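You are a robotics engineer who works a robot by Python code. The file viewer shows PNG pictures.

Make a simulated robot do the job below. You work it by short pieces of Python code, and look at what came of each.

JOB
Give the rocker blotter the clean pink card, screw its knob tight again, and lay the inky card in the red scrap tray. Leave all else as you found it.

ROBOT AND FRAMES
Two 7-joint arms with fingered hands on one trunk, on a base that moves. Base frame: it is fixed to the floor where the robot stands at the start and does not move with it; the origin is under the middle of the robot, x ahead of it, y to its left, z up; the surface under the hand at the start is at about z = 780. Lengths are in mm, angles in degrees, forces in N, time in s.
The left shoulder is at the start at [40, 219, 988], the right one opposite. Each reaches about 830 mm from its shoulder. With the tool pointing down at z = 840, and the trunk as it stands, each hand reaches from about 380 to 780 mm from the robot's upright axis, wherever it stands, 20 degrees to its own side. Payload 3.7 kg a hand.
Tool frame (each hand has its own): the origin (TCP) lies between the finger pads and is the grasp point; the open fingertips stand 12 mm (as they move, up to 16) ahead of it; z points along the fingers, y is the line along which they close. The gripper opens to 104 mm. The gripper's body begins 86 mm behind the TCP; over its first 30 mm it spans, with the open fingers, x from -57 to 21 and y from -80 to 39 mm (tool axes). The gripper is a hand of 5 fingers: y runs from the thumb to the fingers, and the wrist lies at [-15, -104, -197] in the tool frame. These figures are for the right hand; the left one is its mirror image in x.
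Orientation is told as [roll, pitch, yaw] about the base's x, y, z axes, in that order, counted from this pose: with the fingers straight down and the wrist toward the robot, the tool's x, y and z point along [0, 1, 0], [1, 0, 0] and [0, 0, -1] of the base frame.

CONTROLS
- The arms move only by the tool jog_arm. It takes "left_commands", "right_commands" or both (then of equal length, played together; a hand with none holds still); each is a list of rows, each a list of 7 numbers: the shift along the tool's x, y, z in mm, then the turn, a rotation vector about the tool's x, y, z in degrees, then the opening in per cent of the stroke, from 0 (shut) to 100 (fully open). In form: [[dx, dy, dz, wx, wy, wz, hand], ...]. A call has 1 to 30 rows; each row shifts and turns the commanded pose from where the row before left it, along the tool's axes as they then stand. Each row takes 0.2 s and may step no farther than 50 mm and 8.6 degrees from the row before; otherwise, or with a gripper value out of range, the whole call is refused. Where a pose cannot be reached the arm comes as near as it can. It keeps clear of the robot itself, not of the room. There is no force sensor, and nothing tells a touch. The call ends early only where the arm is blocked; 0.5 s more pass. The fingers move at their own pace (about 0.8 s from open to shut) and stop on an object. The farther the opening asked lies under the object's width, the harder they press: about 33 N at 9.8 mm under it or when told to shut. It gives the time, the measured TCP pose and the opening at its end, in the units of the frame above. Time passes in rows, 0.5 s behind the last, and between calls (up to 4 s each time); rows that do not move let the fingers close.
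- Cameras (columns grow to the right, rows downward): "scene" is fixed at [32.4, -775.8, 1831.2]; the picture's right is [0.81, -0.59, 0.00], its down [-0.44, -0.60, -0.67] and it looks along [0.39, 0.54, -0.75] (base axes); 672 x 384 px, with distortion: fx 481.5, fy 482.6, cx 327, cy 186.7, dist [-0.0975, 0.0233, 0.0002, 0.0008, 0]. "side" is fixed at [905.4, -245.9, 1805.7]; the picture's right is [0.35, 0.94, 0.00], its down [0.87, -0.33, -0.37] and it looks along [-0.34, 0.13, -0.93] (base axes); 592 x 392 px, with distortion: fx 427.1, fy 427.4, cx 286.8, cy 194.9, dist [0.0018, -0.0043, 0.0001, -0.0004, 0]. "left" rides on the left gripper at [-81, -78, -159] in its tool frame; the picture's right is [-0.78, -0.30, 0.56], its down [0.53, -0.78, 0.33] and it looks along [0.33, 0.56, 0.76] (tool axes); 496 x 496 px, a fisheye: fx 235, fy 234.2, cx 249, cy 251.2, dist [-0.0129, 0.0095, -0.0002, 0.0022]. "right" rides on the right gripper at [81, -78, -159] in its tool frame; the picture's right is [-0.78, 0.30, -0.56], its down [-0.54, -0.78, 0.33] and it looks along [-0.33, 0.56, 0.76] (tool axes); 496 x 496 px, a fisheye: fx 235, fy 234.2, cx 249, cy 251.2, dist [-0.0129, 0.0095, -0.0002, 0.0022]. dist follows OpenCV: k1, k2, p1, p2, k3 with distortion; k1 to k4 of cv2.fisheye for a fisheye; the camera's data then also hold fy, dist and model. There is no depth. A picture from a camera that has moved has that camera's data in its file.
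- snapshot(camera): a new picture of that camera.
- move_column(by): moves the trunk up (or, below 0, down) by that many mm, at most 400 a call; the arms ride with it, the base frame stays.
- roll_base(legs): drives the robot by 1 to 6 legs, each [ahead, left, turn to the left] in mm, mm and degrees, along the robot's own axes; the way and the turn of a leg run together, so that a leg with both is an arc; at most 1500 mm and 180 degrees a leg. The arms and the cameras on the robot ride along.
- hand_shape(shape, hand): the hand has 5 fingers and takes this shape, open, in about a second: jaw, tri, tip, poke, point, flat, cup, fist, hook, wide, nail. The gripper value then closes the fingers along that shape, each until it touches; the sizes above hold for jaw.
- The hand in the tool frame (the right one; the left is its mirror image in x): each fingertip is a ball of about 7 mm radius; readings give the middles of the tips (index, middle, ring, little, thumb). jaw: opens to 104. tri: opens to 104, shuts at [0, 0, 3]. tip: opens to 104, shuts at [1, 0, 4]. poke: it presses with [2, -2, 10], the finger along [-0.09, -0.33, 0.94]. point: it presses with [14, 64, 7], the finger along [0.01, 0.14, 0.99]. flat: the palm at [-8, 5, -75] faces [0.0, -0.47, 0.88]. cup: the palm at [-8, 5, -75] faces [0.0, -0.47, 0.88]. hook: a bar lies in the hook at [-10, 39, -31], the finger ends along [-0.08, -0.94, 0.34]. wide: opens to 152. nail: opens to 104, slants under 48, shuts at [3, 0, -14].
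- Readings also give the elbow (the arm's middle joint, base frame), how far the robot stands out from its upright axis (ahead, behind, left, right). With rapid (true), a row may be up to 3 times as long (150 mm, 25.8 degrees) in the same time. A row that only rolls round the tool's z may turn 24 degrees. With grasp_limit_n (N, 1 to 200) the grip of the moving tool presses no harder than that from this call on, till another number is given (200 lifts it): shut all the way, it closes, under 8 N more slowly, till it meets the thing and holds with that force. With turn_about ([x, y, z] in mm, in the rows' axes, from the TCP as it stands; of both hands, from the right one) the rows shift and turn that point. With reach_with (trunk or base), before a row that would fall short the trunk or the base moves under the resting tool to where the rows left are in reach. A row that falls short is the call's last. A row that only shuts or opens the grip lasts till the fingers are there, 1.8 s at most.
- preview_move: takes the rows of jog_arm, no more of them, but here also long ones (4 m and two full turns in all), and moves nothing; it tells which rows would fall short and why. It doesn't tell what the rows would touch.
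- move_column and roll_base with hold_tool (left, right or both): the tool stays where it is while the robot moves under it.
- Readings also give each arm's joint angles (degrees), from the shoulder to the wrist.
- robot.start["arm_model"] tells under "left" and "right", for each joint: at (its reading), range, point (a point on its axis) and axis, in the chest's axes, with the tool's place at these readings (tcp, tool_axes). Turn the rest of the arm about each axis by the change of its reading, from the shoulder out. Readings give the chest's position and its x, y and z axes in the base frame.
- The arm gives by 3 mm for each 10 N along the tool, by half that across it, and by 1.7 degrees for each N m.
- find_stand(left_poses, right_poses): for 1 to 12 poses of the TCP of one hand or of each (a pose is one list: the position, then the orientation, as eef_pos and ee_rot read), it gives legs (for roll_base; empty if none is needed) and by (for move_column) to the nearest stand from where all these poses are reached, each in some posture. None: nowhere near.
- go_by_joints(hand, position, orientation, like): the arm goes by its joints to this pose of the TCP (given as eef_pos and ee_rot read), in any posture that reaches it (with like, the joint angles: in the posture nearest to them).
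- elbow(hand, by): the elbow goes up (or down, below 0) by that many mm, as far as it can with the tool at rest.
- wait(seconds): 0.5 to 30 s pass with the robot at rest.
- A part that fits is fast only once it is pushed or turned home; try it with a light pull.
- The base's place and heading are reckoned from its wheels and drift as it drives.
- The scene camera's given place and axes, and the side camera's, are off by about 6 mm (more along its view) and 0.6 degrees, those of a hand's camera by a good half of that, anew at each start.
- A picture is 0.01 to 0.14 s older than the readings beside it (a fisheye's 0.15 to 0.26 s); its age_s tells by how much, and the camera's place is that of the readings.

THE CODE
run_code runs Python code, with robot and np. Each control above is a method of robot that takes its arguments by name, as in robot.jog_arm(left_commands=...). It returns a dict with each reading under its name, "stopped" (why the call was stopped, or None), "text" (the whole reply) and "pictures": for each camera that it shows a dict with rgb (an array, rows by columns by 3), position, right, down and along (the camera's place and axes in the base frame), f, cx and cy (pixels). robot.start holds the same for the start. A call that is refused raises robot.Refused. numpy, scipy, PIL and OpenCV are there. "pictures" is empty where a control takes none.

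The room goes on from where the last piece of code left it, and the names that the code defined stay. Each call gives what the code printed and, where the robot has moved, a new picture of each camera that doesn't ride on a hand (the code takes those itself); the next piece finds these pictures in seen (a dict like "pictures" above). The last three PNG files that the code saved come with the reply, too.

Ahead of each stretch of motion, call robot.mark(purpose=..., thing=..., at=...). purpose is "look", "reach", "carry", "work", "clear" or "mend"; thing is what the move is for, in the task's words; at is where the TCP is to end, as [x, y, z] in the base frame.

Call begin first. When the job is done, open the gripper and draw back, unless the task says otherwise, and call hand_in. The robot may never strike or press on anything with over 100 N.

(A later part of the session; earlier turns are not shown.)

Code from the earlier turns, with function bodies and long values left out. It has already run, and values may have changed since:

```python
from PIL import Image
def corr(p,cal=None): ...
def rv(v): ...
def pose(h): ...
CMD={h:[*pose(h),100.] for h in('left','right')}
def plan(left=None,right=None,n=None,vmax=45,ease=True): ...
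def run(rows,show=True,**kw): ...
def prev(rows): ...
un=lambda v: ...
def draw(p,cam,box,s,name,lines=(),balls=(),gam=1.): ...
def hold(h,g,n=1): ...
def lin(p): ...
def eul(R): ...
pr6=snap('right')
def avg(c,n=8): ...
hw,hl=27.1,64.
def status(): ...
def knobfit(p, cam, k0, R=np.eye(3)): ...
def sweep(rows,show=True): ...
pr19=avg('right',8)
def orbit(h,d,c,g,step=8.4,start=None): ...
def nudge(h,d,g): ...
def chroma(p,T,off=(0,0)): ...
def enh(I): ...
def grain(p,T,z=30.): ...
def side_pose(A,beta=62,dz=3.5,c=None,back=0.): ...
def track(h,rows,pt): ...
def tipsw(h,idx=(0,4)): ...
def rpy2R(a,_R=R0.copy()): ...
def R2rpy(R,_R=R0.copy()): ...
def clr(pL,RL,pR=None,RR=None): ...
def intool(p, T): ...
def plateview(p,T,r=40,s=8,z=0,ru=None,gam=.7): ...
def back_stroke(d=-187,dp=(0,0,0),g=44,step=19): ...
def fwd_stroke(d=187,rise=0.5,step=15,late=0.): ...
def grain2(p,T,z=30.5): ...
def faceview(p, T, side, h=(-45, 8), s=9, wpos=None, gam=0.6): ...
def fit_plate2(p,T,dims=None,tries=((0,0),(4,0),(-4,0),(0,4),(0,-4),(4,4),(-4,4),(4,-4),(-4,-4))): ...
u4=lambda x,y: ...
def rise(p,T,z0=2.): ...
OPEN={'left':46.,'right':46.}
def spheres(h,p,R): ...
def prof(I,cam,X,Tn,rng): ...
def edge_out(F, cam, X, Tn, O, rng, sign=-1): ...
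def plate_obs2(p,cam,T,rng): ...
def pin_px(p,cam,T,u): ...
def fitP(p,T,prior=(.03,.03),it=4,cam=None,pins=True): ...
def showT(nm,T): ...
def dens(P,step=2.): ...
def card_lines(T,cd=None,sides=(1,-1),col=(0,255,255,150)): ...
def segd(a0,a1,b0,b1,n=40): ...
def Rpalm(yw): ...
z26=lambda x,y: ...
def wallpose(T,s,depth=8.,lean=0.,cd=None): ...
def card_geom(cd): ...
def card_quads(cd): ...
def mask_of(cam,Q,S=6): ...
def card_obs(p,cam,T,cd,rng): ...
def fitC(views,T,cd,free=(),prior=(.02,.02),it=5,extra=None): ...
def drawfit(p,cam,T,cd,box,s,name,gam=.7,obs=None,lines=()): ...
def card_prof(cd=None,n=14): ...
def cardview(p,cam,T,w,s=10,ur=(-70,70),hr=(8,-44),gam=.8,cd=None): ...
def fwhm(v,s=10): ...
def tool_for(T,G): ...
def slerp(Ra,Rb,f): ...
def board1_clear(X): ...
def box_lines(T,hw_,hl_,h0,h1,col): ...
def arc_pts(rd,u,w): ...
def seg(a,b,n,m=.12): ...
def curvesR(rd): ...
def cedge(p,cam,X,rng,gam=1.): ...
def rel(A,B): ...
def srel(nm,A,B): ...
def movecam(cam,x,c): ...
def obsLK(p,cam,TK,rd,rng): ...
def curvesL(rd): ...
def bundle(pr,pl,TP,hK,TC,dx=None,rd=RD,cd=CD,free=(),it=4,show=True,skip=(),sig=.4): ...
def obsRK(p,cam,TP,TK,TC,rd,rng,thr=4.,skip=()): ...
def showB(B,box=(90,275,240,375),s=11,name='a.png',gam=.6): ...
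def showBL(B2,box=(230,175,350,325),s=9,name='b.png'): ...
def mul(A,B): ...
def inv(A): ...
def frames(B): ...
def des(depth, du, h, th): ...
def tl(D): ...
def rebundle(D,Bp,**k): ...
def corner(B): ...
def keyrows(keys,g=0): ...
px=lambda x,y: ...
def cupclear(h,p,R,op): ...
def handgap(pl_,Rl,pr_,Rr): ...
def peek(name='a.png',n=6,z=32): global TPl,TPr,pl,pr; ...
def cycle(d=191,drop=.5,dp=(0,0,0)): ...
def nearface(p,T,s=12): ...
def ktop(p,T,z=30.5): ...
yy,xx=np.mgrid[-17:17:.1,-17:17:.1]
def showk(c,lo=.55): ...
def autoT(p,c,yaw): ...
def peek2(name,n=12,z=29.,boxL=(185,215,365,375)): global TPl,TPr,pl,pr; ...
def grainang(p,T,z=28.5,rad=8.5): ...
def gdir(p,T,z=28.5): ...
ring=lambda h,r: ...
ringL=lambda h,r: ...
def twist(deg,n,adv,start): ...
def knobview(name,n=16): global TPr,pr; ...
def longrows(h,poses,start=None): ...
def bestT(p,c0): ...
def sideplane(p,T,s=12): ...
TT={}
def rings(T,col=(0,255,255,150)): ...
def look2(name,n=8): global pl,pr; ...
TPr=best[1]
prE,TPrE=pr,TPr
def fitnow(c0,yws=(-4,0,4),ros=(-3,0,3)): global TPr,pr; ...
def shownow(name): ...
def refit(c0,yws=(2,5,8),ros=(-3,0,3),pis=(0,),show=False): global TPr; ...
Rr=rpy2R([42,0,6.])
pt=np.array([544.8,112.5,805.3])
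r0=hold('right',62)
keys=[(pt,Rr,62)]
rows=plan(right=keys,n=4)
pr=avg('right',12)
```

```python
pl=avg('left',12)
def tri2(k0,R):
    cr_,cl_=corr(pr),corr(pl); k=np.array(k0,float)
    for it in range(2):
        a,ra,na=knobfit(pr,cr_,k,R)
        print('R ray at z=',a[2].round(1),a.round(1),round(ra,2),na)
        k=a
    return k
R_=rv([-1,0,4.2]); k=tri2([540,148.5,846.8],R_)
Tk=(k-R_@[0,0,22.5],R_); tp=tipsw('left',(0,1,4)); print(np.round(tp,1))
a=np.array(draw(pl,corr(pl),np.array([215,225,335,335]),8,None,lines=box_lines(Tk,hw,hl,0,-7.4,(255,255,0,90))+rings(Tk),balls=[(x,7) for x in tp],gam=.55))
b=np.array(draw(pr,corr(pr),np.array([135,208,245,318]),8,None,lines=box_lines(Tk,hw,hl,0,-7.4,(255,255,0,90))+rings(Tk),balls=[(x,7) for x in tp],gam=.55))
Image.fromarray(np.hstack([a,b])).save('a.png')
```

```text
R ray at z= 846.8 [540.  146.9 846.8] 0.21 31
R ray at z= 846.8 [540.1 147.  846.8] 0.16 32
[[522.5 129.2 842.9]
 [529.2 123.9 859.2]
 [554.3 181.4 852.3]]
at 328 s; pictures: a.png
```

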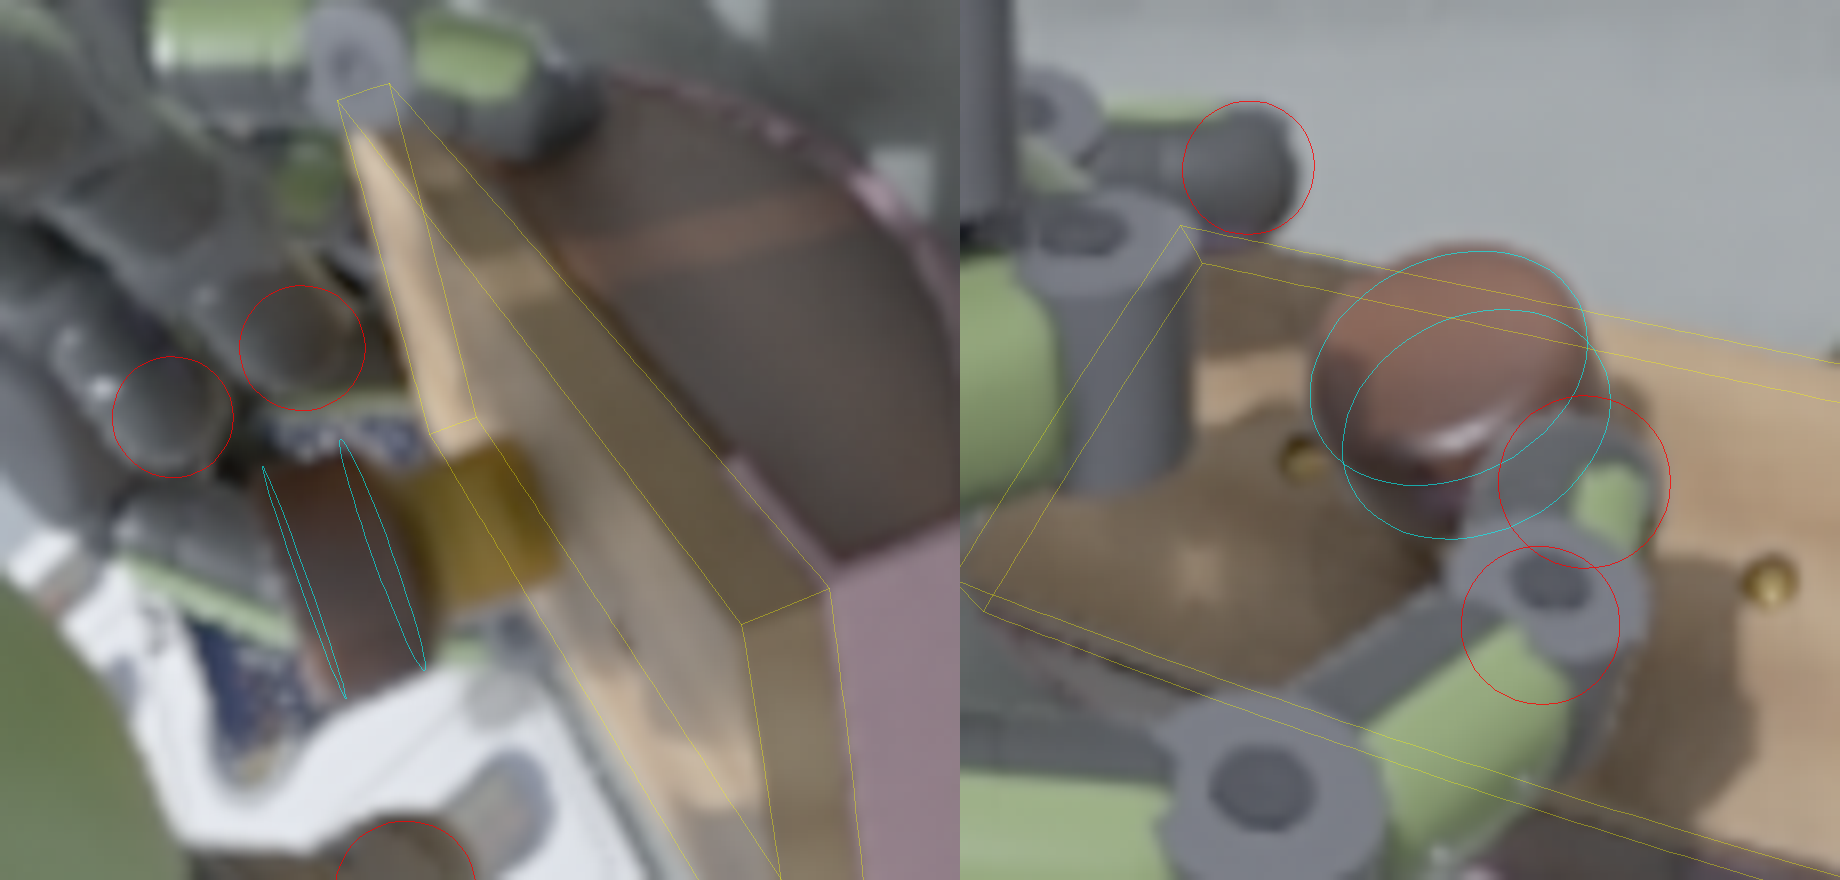

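```python
robot.mark(purpose='reach',thing='knob',at=[539.5,147,850])
d=np.array([2.8,-8.5,-3.])
run({'left':nudge('left',d*.6,38)+nudge('left',d*.4,34)}); status()
pl=avg('left',10); pr=avg('right',10)
k=tri2([540,147,846.8],R_); Tk=(k-R_@[0,0,22.5],R_)
def both(name):
    tp=tipsw('left',(0,1,4)); print(np.round(tp,1)); cen=((tp[0]+tp[1])/2+tp[2])/2; z=pose('left')[1][:,2]; f=un(z*[1,1,0]); o=cen-k
    print('tips centre',cen.round(1),'deep',round(o@f,1),'sideways',round(o@[-f[1],f[0],0],1),'up',round(o[2],1))
    a=np.array(draw(pl,corr(pl),np.array([215,235,335,345]),8,None,lines=box_lines(Tk,hw,hl,0,-7.4,(255,255,0,90))+rings(Tk),balls=[(x,7) for x in tp],gam=.55))
    b=np.array(draw(pr,corr(pr),np.array([135,208,245,318]),8,None,lines=box_lines(Tk,hw,hl,0,-7.4,(255,255,0,90))+rings(Tk),balls=[(x,7) for x in tp],gam=.55))
    Image.fromarray(np.hstack([a,b])).save(name)
both('a.png')
```

```text
t 328.9 stopped: None
  left [538.0, 146.1, 850.6] [62.0, 0.1, -118.3] open 32.8 q [ 101.   56. -123.  134.   -9.   -9.   17.]
  right [544.1, 111.9, 805.7] [42.0, 0.3, 6.1] open 40.7 q [  68.   46.  -87.  127. -147.   46.  -75.]
  err left [-0.1  0.7  4.7] [ 0.1 -0.  -0.3]
 t 328.9 psi -118.3 Lerr [-0.1  0.7  4.7] [ 0.1 -0.  -0.3] Rerr [-0.7 -0.6  0.4] [-0.   0.3  0.1]
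    L [[-8.5, 20.9, 3.1], [9.5, 22.7, 2.6], [24.9, -7.2, -55.7], [-0.3, -20.6, 1.3]] R [[8.7, 31.4, 3.8], [-7.5, 30.6, 4.4], [-0.4, -30.7, 2.5]]
R ray at z= 846.8 [539.9 145.5 846.8] 0.38 31
R ray at z= 846.8 [539.9 145.4 846.8] 0.36 31
[[527.  128.3 841.6]
 [533.2 122.9 857.7]
 [548.7 163.8 849.8]]
tips centre [539.4 144.7 849.7] deep -0.1 sideways -0.9 up 2.9
at 329 s; pictures: scene, side, a.png
```

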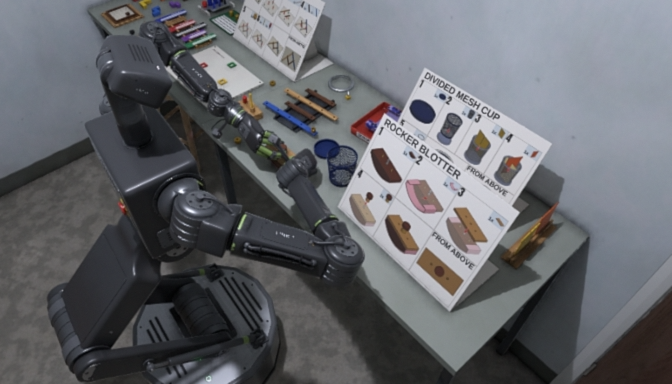

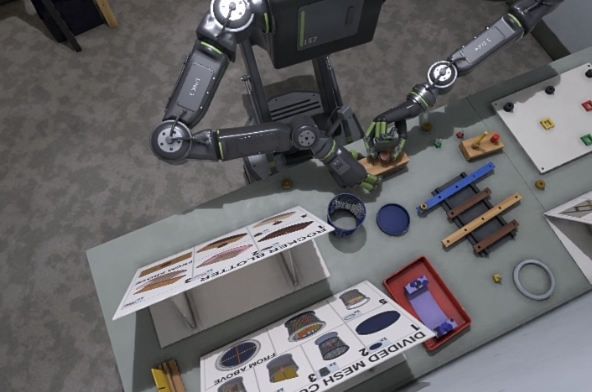

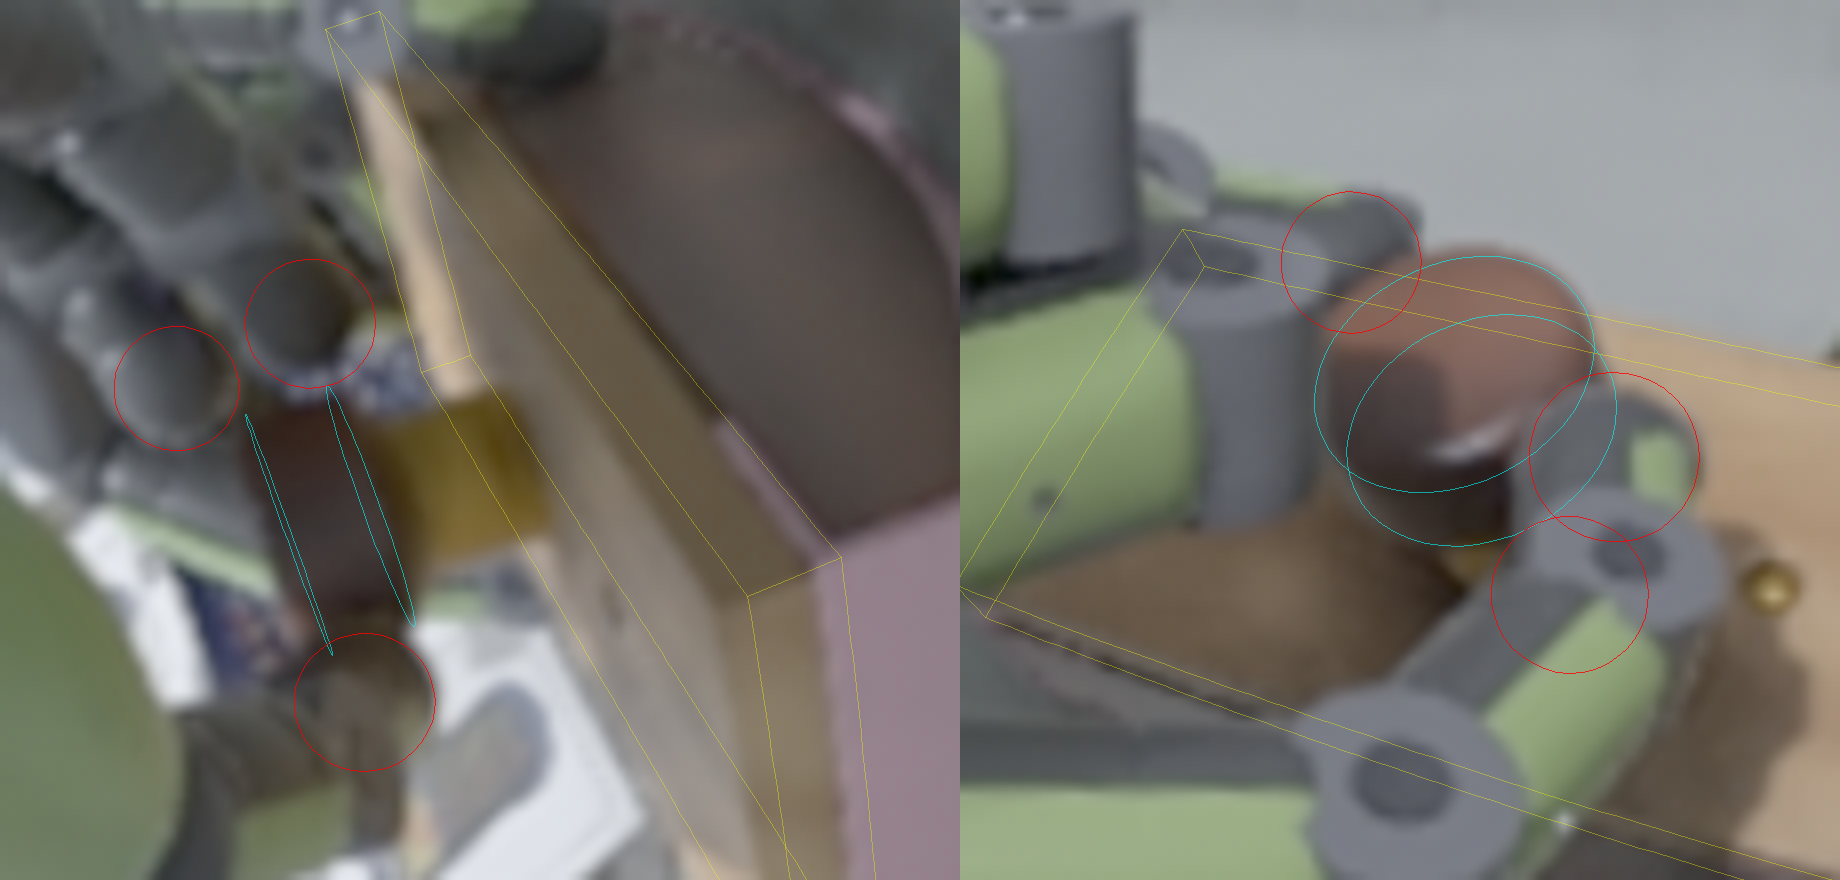

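```python
robot.mark(purpose='work',thing='knob',at=[541,147,849])
r1=nudge('left',[2.6,.2,-1.3],33); st=(CMD['left'][0]+[2.6,.2,-1.3],CMD['left'][1])
c=np.array([541.2,145.6,844.])
rows={'left':r1+hold('left',0)+orbit('left',-16,c,0,step=4.01,start=st)}
run(rows); status()
pl=avg('left',8); pr=avg('right',8)
both('a.png')
```

```text
t 331.4 stopped: None
  left [542.3, 146.2, 852.3] [62.4, 0.0, -134.4] open 12.8 q [ 100.   56. -120.  122.  -11.   17.   14.]
  right [544.7, 113.3, 806.9] [42.0, 0.1, 6.4] open 39.7 q [  68.   46.  -87.  127. -147.   46.  -75.]
  err left [1.6 0.5 7.7] [-0.3 -0.3 -0.4]
 t 331.4 psi -134.4 Lerr [1.6 0.5 7.7] [-0.3 -0.3 -0.4] Rerr [-0.1  0.8  1.6] [-0.   0.1  0.4]
    L [[-7.2, 19.9, 3.9], [9.8, -4.5, -3.7], [24.7, -7.0, -61.9], [0.4, -13.6, 1.1]] R [[9.6, 30.0, 4.2], [-7.5, 30.6, 4.4], [-1.4, -31.7, 3.3]]
[[528.5 131.9 844.1]
 [546.3 148.5 862.7]
 [552.6 155.1 852.1]]
tips centre [545.  147.7 852.8] deep 2.1 sideways 5.2 up 5.9
at 331 s; pictures: scene, side, a.png
```

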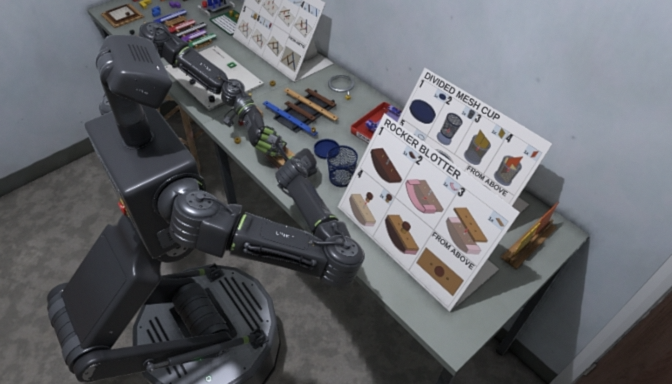

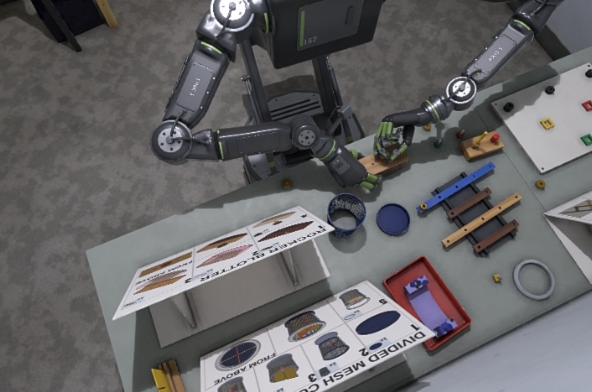

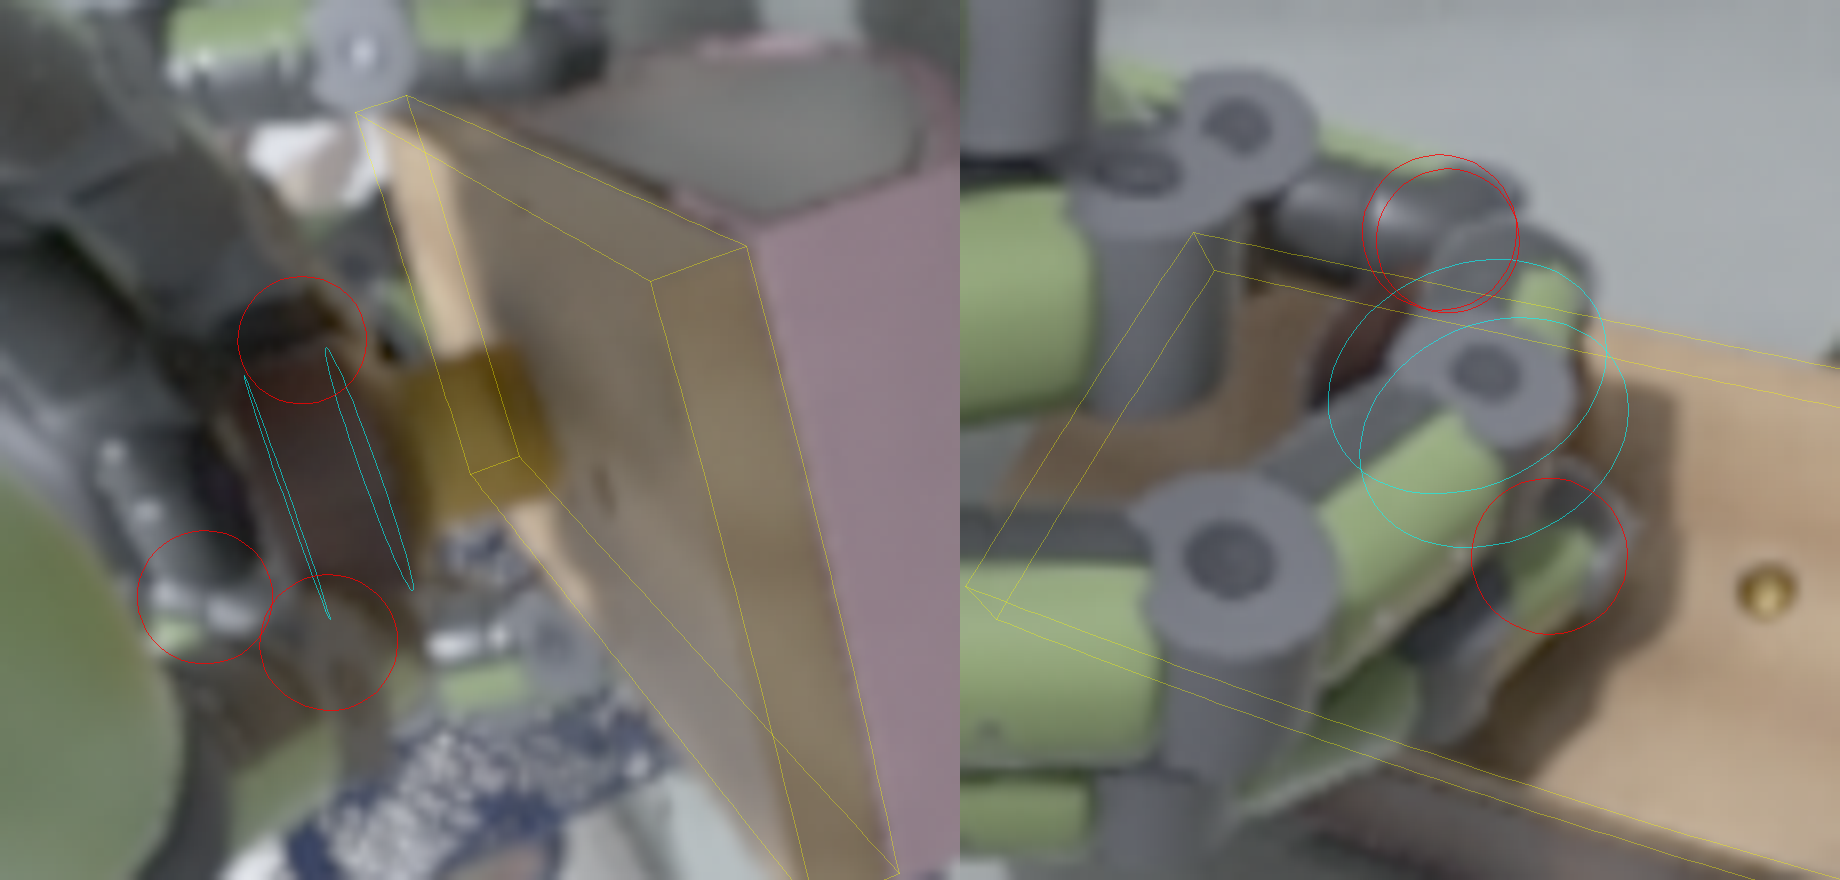

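```python
robot.mark(purpose='reach',thing='knob',at=[535,150,852])
kn=np.array([540.5,146.3,843.3])
keys=[(*side_pose(140,60,back=3),42),(*side_pose(156,50,back=7),44)]
rows=plan(left=keys,n=4)
for v in rows['left']: v[6]=44.
rows['left']=hold('left',44)+rows['left']
OPEN['left']=46; OPEN['right']=41; sweep(rows)
run(rows); status()
pr=avg('right',14); pl=avg('left',10); refit([541,147,823.5],show=True); shownow('b.png')
k=tri2([540,147,846.8],R_); Tk=(k-R_@[0,0,22.5],R_); print('grain by knob',gdir(pr,Tk)); both('a.png')
```

```text
closest hands (17.0, 4, 'idxpip', 'thumbmcp')
{('left', 'cam'): (828, 0, [463.0, 338.0, 850.0]), ('left', 'wrist'): (902, 0, [493.0, 336.0, 950.0]), ('left', 'palm'): (865, 0, [486.0, 212.0, 907.0]), ('left', 'litmcp'): (907, 0, [491.0, 152.0, 919.0])}
t 333.8 stopped: None
  left [533.2, 150.4, 855.0] [49.9, 0.0, -114.4] open 46.6 q [ 120.   46. -137.  134.   -1.   -9.   32.]
  right [545.2, 113.1, 805.9] [42.0, 0.3, 6.0] open 39.4 q [  68.   46.  -87.  127. -147.   47.  -75.]
  err left [0.  0.8 5. ] [ 0.   0.1 -0.4]
 t 333.8 psi -114.4 Lerr [0.  0.8 5. ] [ 0.   0.1 -0.4] Rerr [0.4 0.6 0.6] [-0.   0.3  0. ]
    L [[-9.6, 30.3, 3.1], [9.6, 29.4, 3.8], [25.9, -7.5, -55.1], [0.0, -31.1, 3.9]] R [[9.6, 30.0, 4.2], [-8.1, 30.6, 4.2], [0.0, -31.3, 3.1]]
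plate [539.8 148.9 822.9] [ 0.4 -0.9  5.1] (0.12, 57, 0) knob [539.4 148.7 845.4]
plate [537.8 148.4 825.6] [-1.9 -2.1  3.4] (0.11, 53, 0) knob [536.9 149.1 848.1]
plate [539.8 148.8 822.9] [ 0.4 -1.   5.1] (0.13, 57, 0) knob [539.4 148.6 845.4]
grain (8.5, 6510)
R ray at z= 846.8 [539.1 148.2 846.8] 0.4 39
R ray at z= 846.8 [539.1 148.1 846.8] 0.41 38
grain by knob (8.4, 6619)
[[517.2 124.4 845.7]
 [529.3 119.9 859.9]
 [548.8 177.5 852.5]]
tips centre [536.  149.8 852.6] deep -3.5 sideways 0.3 up 5.9
at 334 s; pictures: scene, side, b.png, a.png
```

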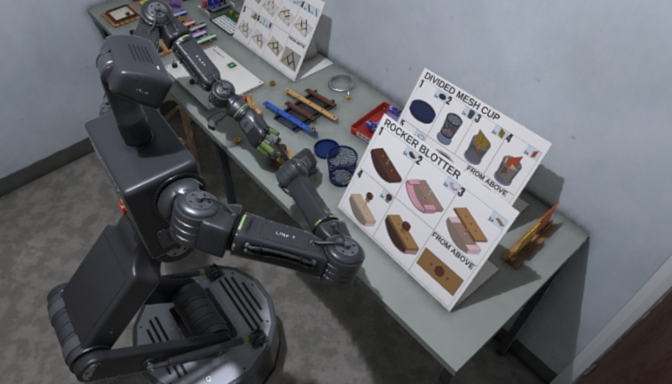

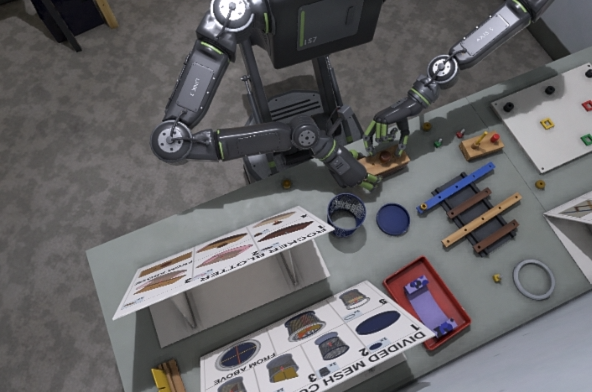

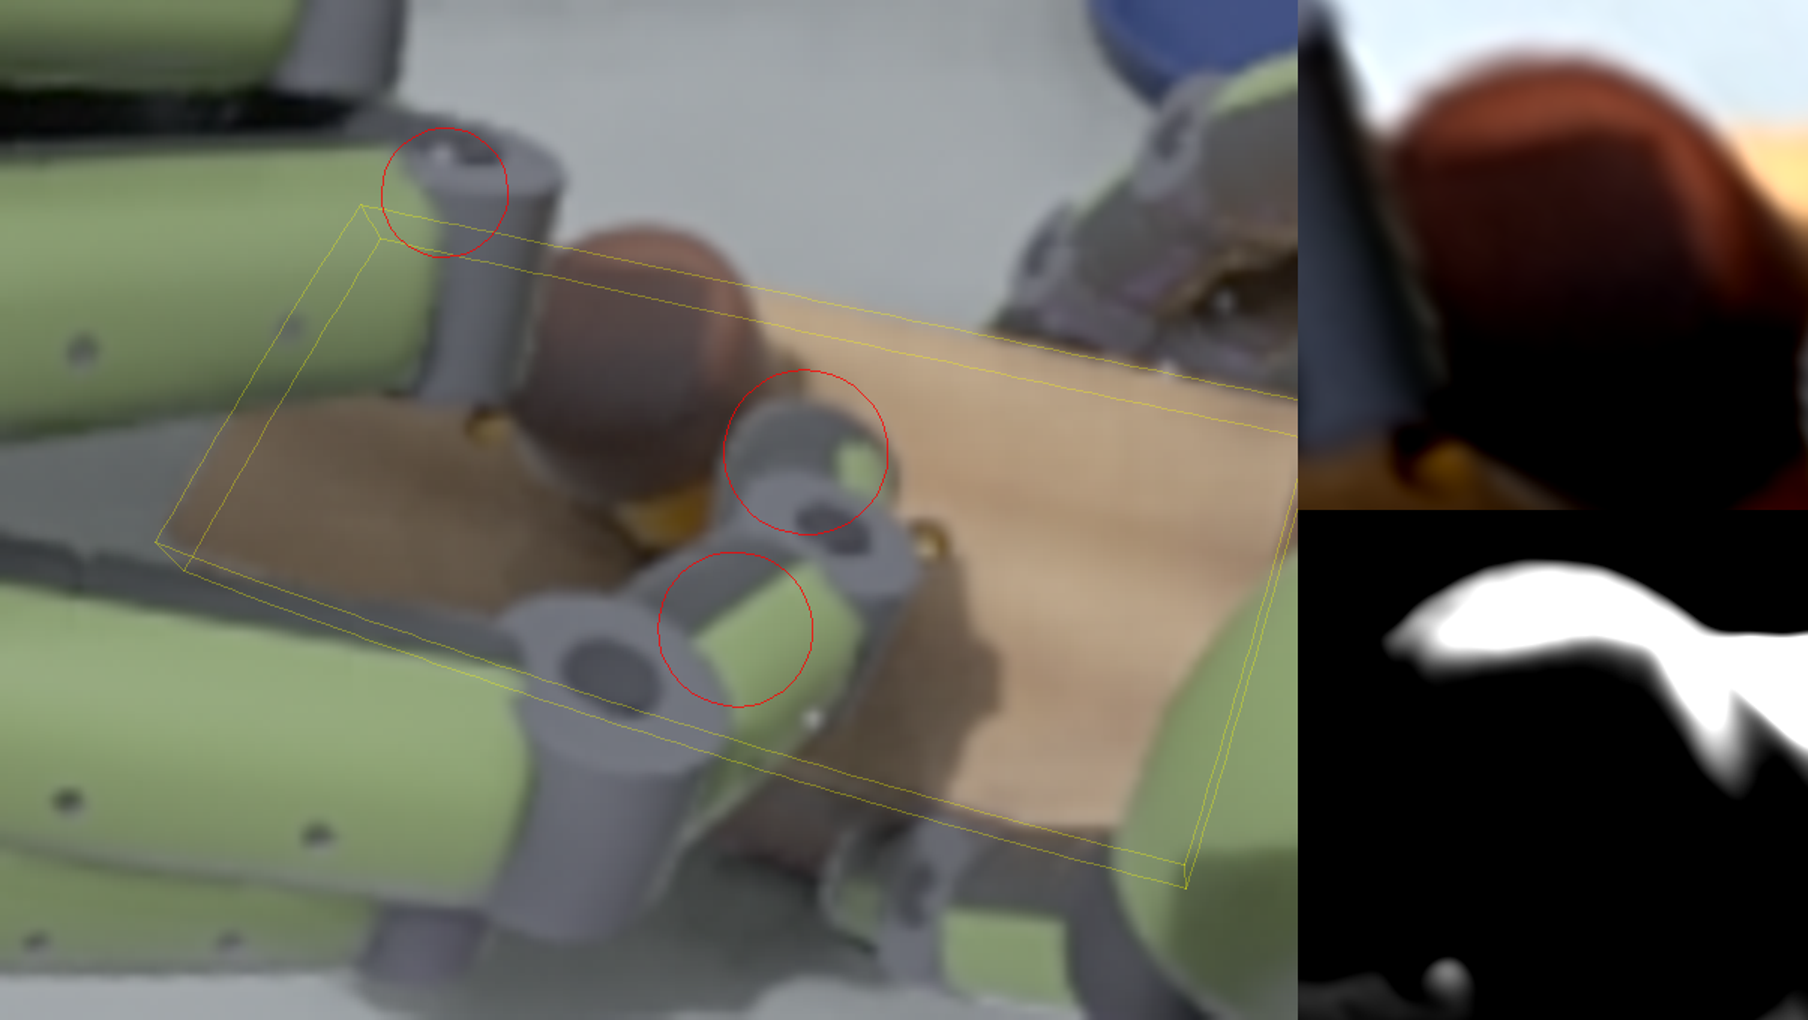

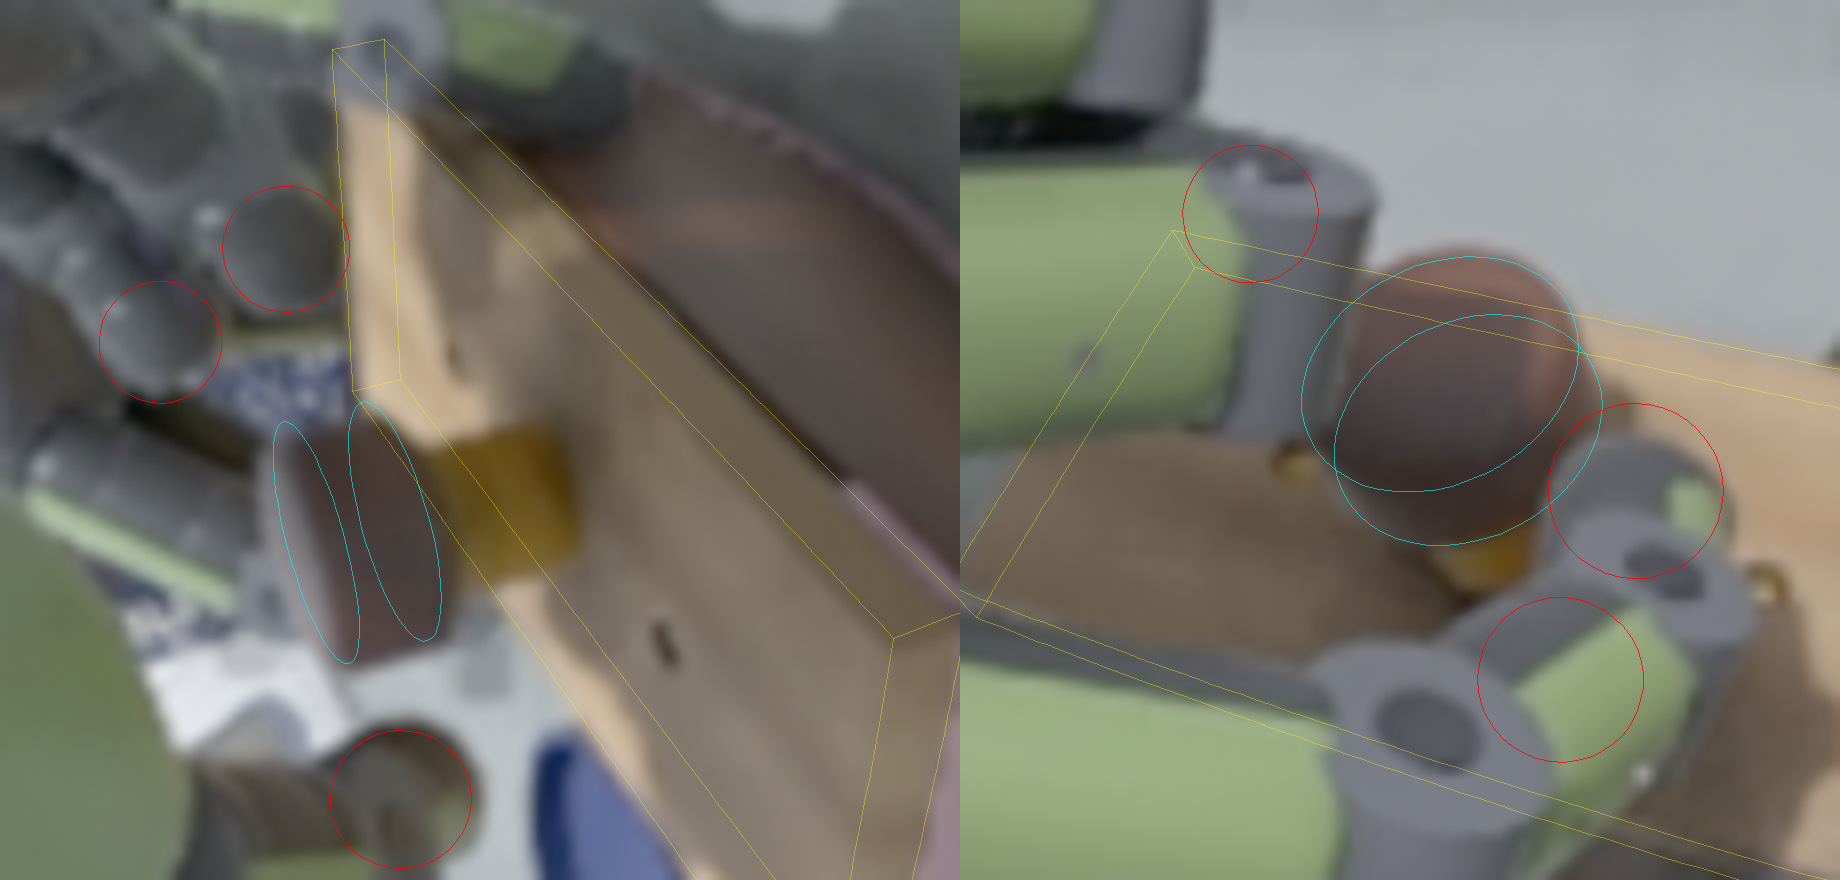

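```python
prS=avg('right',60)
def shadeview(p,T):
    I,c_=ktop(p,T,z=28.5); L=(np.clip(I,0,255)/255)**2.2; m=xx**2+yy**2<8**2
    outs=[]
    for v in (c_, (L[...,0]-L[...,2]), L[...,0]/(L[...,1]+L[...,2])):
        lo,hi=np.percentile(v[m],[2,90]); outs.append(np.repeat((np.clip((v-lo)/(hi-lo),0,1)*255)[...,None],3,2))
    return np.hstack([np.clip((I-10)*3.5,0,255)]+outs).astype(np.uint8)
T6=TT['pr6']
Image.fromarray(np.vstack([shadeview(prS,Tk),shadeview(pr6,T6),shadeview(pr19,(np.array([543.7,151.2,823.7]),rv([-.4,1.2,5.2]))),shadeview(prE,TPrE)])).save('a.png')
```

```text
at 334 s; pictures: a.png
```

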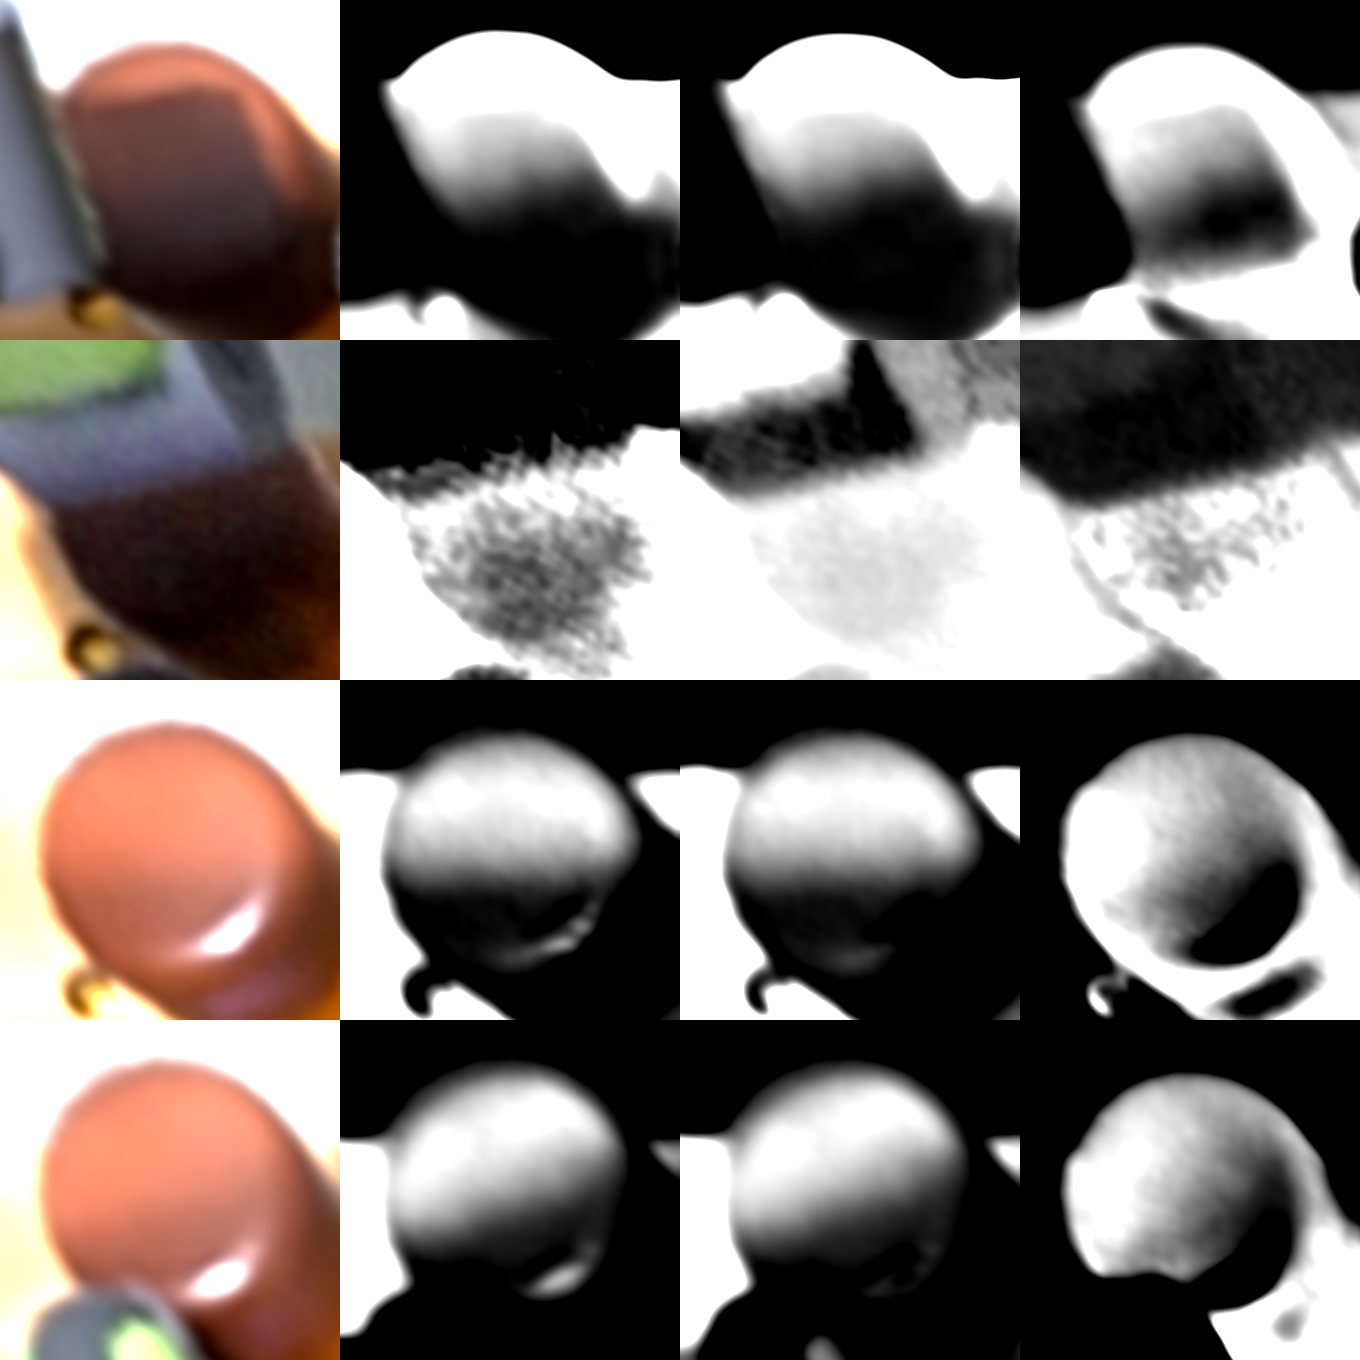

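```python
robot.mark(purpose='reach',thing='knob',at=[540,147.5,849])
d=np.array([6.9,-2.9,-5.9])
run({'left':nudge('left',d*.6,41)+nudge('left',d*.4,38)}); status()
pl=avg('left',10); pr=avg('right',10); k=np.array([539.8,147.6,846.4]); Tk=(k-R_@[0,0,22.5],R_); both('a.png')
```

```text
t 334.5 stopped: None
  left [540.8, 147.1, 847.6] [49.9, -0.1, -114.4] open 39.9 q [ 118.   45. -136.  132.   -1.   -9.   32.]
  right [545.3, 113.0, 805.8] [42.0, 0.3, 6.0] open 39.4 q [  68.   46.  -87.  127. -147.   47.  -75.]
  err left [0.7 0.4 3.5] [-0.1  0.1 -0.4]
 t 334.5 psi -114.4 Lerr [0.7 0.4 3.5] [-0.1  0.1 -0.4] Rerr [0.5 0.5 0.5] [-0.   0.3  0. ]
    L [[-9.1, 27.0, 5.0], [9.2, 27.4, 4.0], [25.3, -6.1, -56.2], [0.1, -26.8, 3.3]] R [[9.6, 30.0, 4.2], [-8.1, 30.6, 4.2], [0.0, -31.3, 3.1]]
[[527.8 123.3 837.5]
 [537.7 118.4 852.1]
 [554.2 170.4 845.5]]
tips centre [543.5 145.7 845.1] deep 4.1 sideways -0.2 up -1.3
at 335 s; pictures: scene, side, a.png
```

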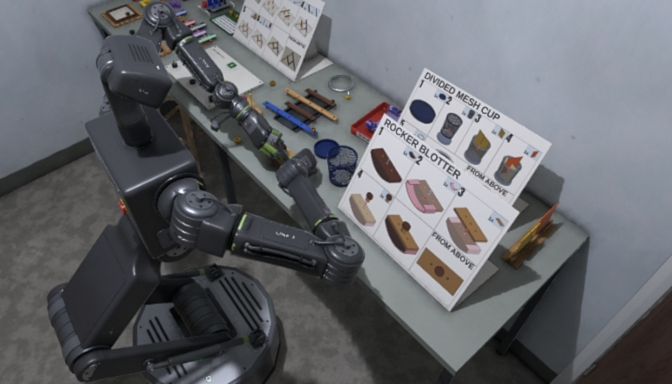

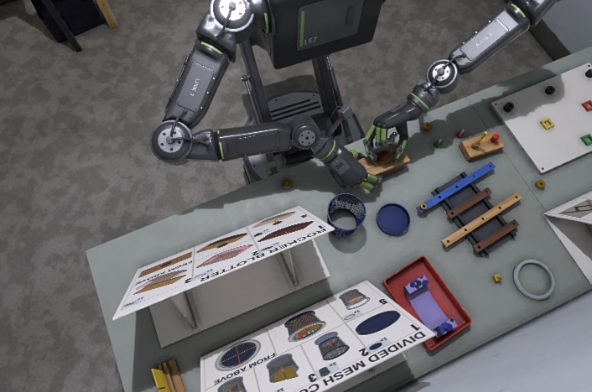

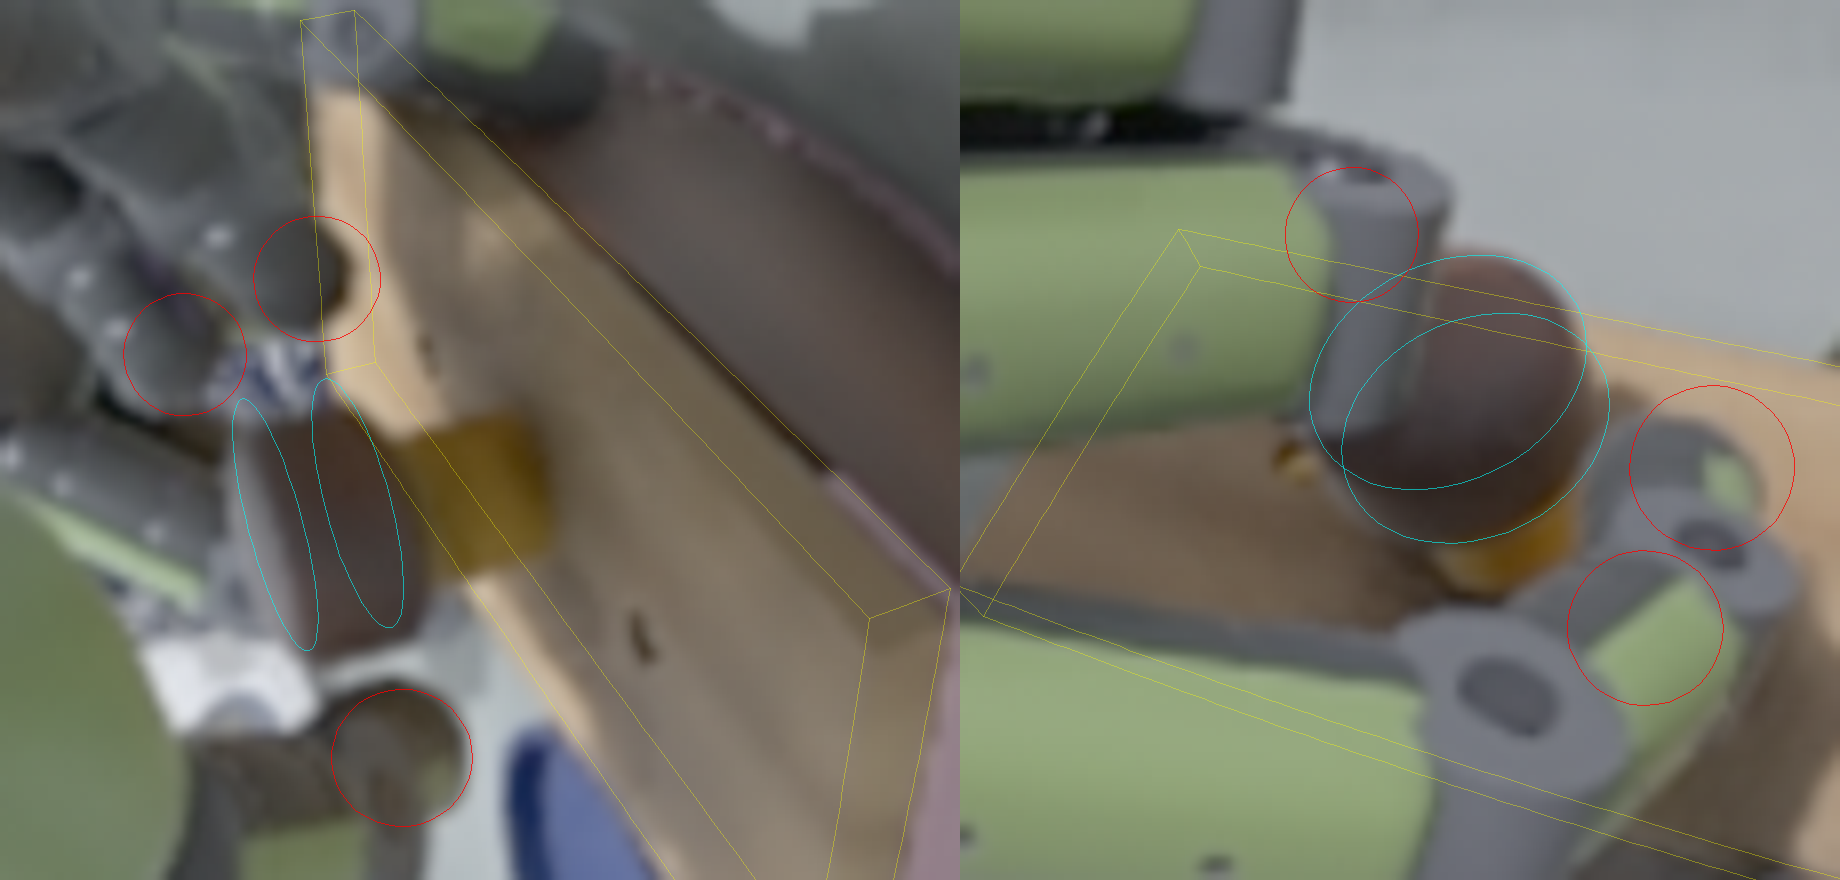

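```python
robot.mark(purpose='work',thing='knob',at=[541,148,848])
print(CMD['left'][0]); c=np.array([541.2,146.3,844.])
rows={'left':hold('left',0)+orbit('left',-18,c,0,step=4.51)}
run(rows); status()
pl=avg('left',8); pr=avg('right',8)
both('a.png')
```

```text
[540.1 146.7 844.1]
t 336.6 stopped: None
  left [542.1, 148.2, 850.2] [50.3, 0.0, -132.2] open 17.5 q [ 116.   47. -134.  121.   -6.   17.   26.]
  right [544.7, 112.8, 806.1] [41.9, 0.2, 6.1] open 39.6 q [  68.   46.  -87.  128. -148.   47.  -75.]
  err left [1.9 1.2 6.1] [-0.2 -0.2 -0.2]
 t 336.6 psi -132.2 Lerr [1.9 1.2 6.1] [-0.2 -0.2 -0.2] Rerr [-0.1  0.3  0.8] [-0.1  0.2  0.1]
    L [[-9.3, 18.8, 3.8], [12.5, 4.4, -0.4], [24.5, -6.9, -62.7], [-1.4, -15.9, 2.1]] R [[9.6, 30.0, 4.2], [-8.1, 30.6, 4.2], [0.8, -31.5, 4.3]]
[[527.2 136.3 840.6]
 [544.8 139.8 860.1]
 [553.3 159.5 847.8]]
tips centre [544.7 148.8 849.1] deep 2.8 sideways 4.1 up 2.7
at 337 s; pictures: scene, side, a.png
```

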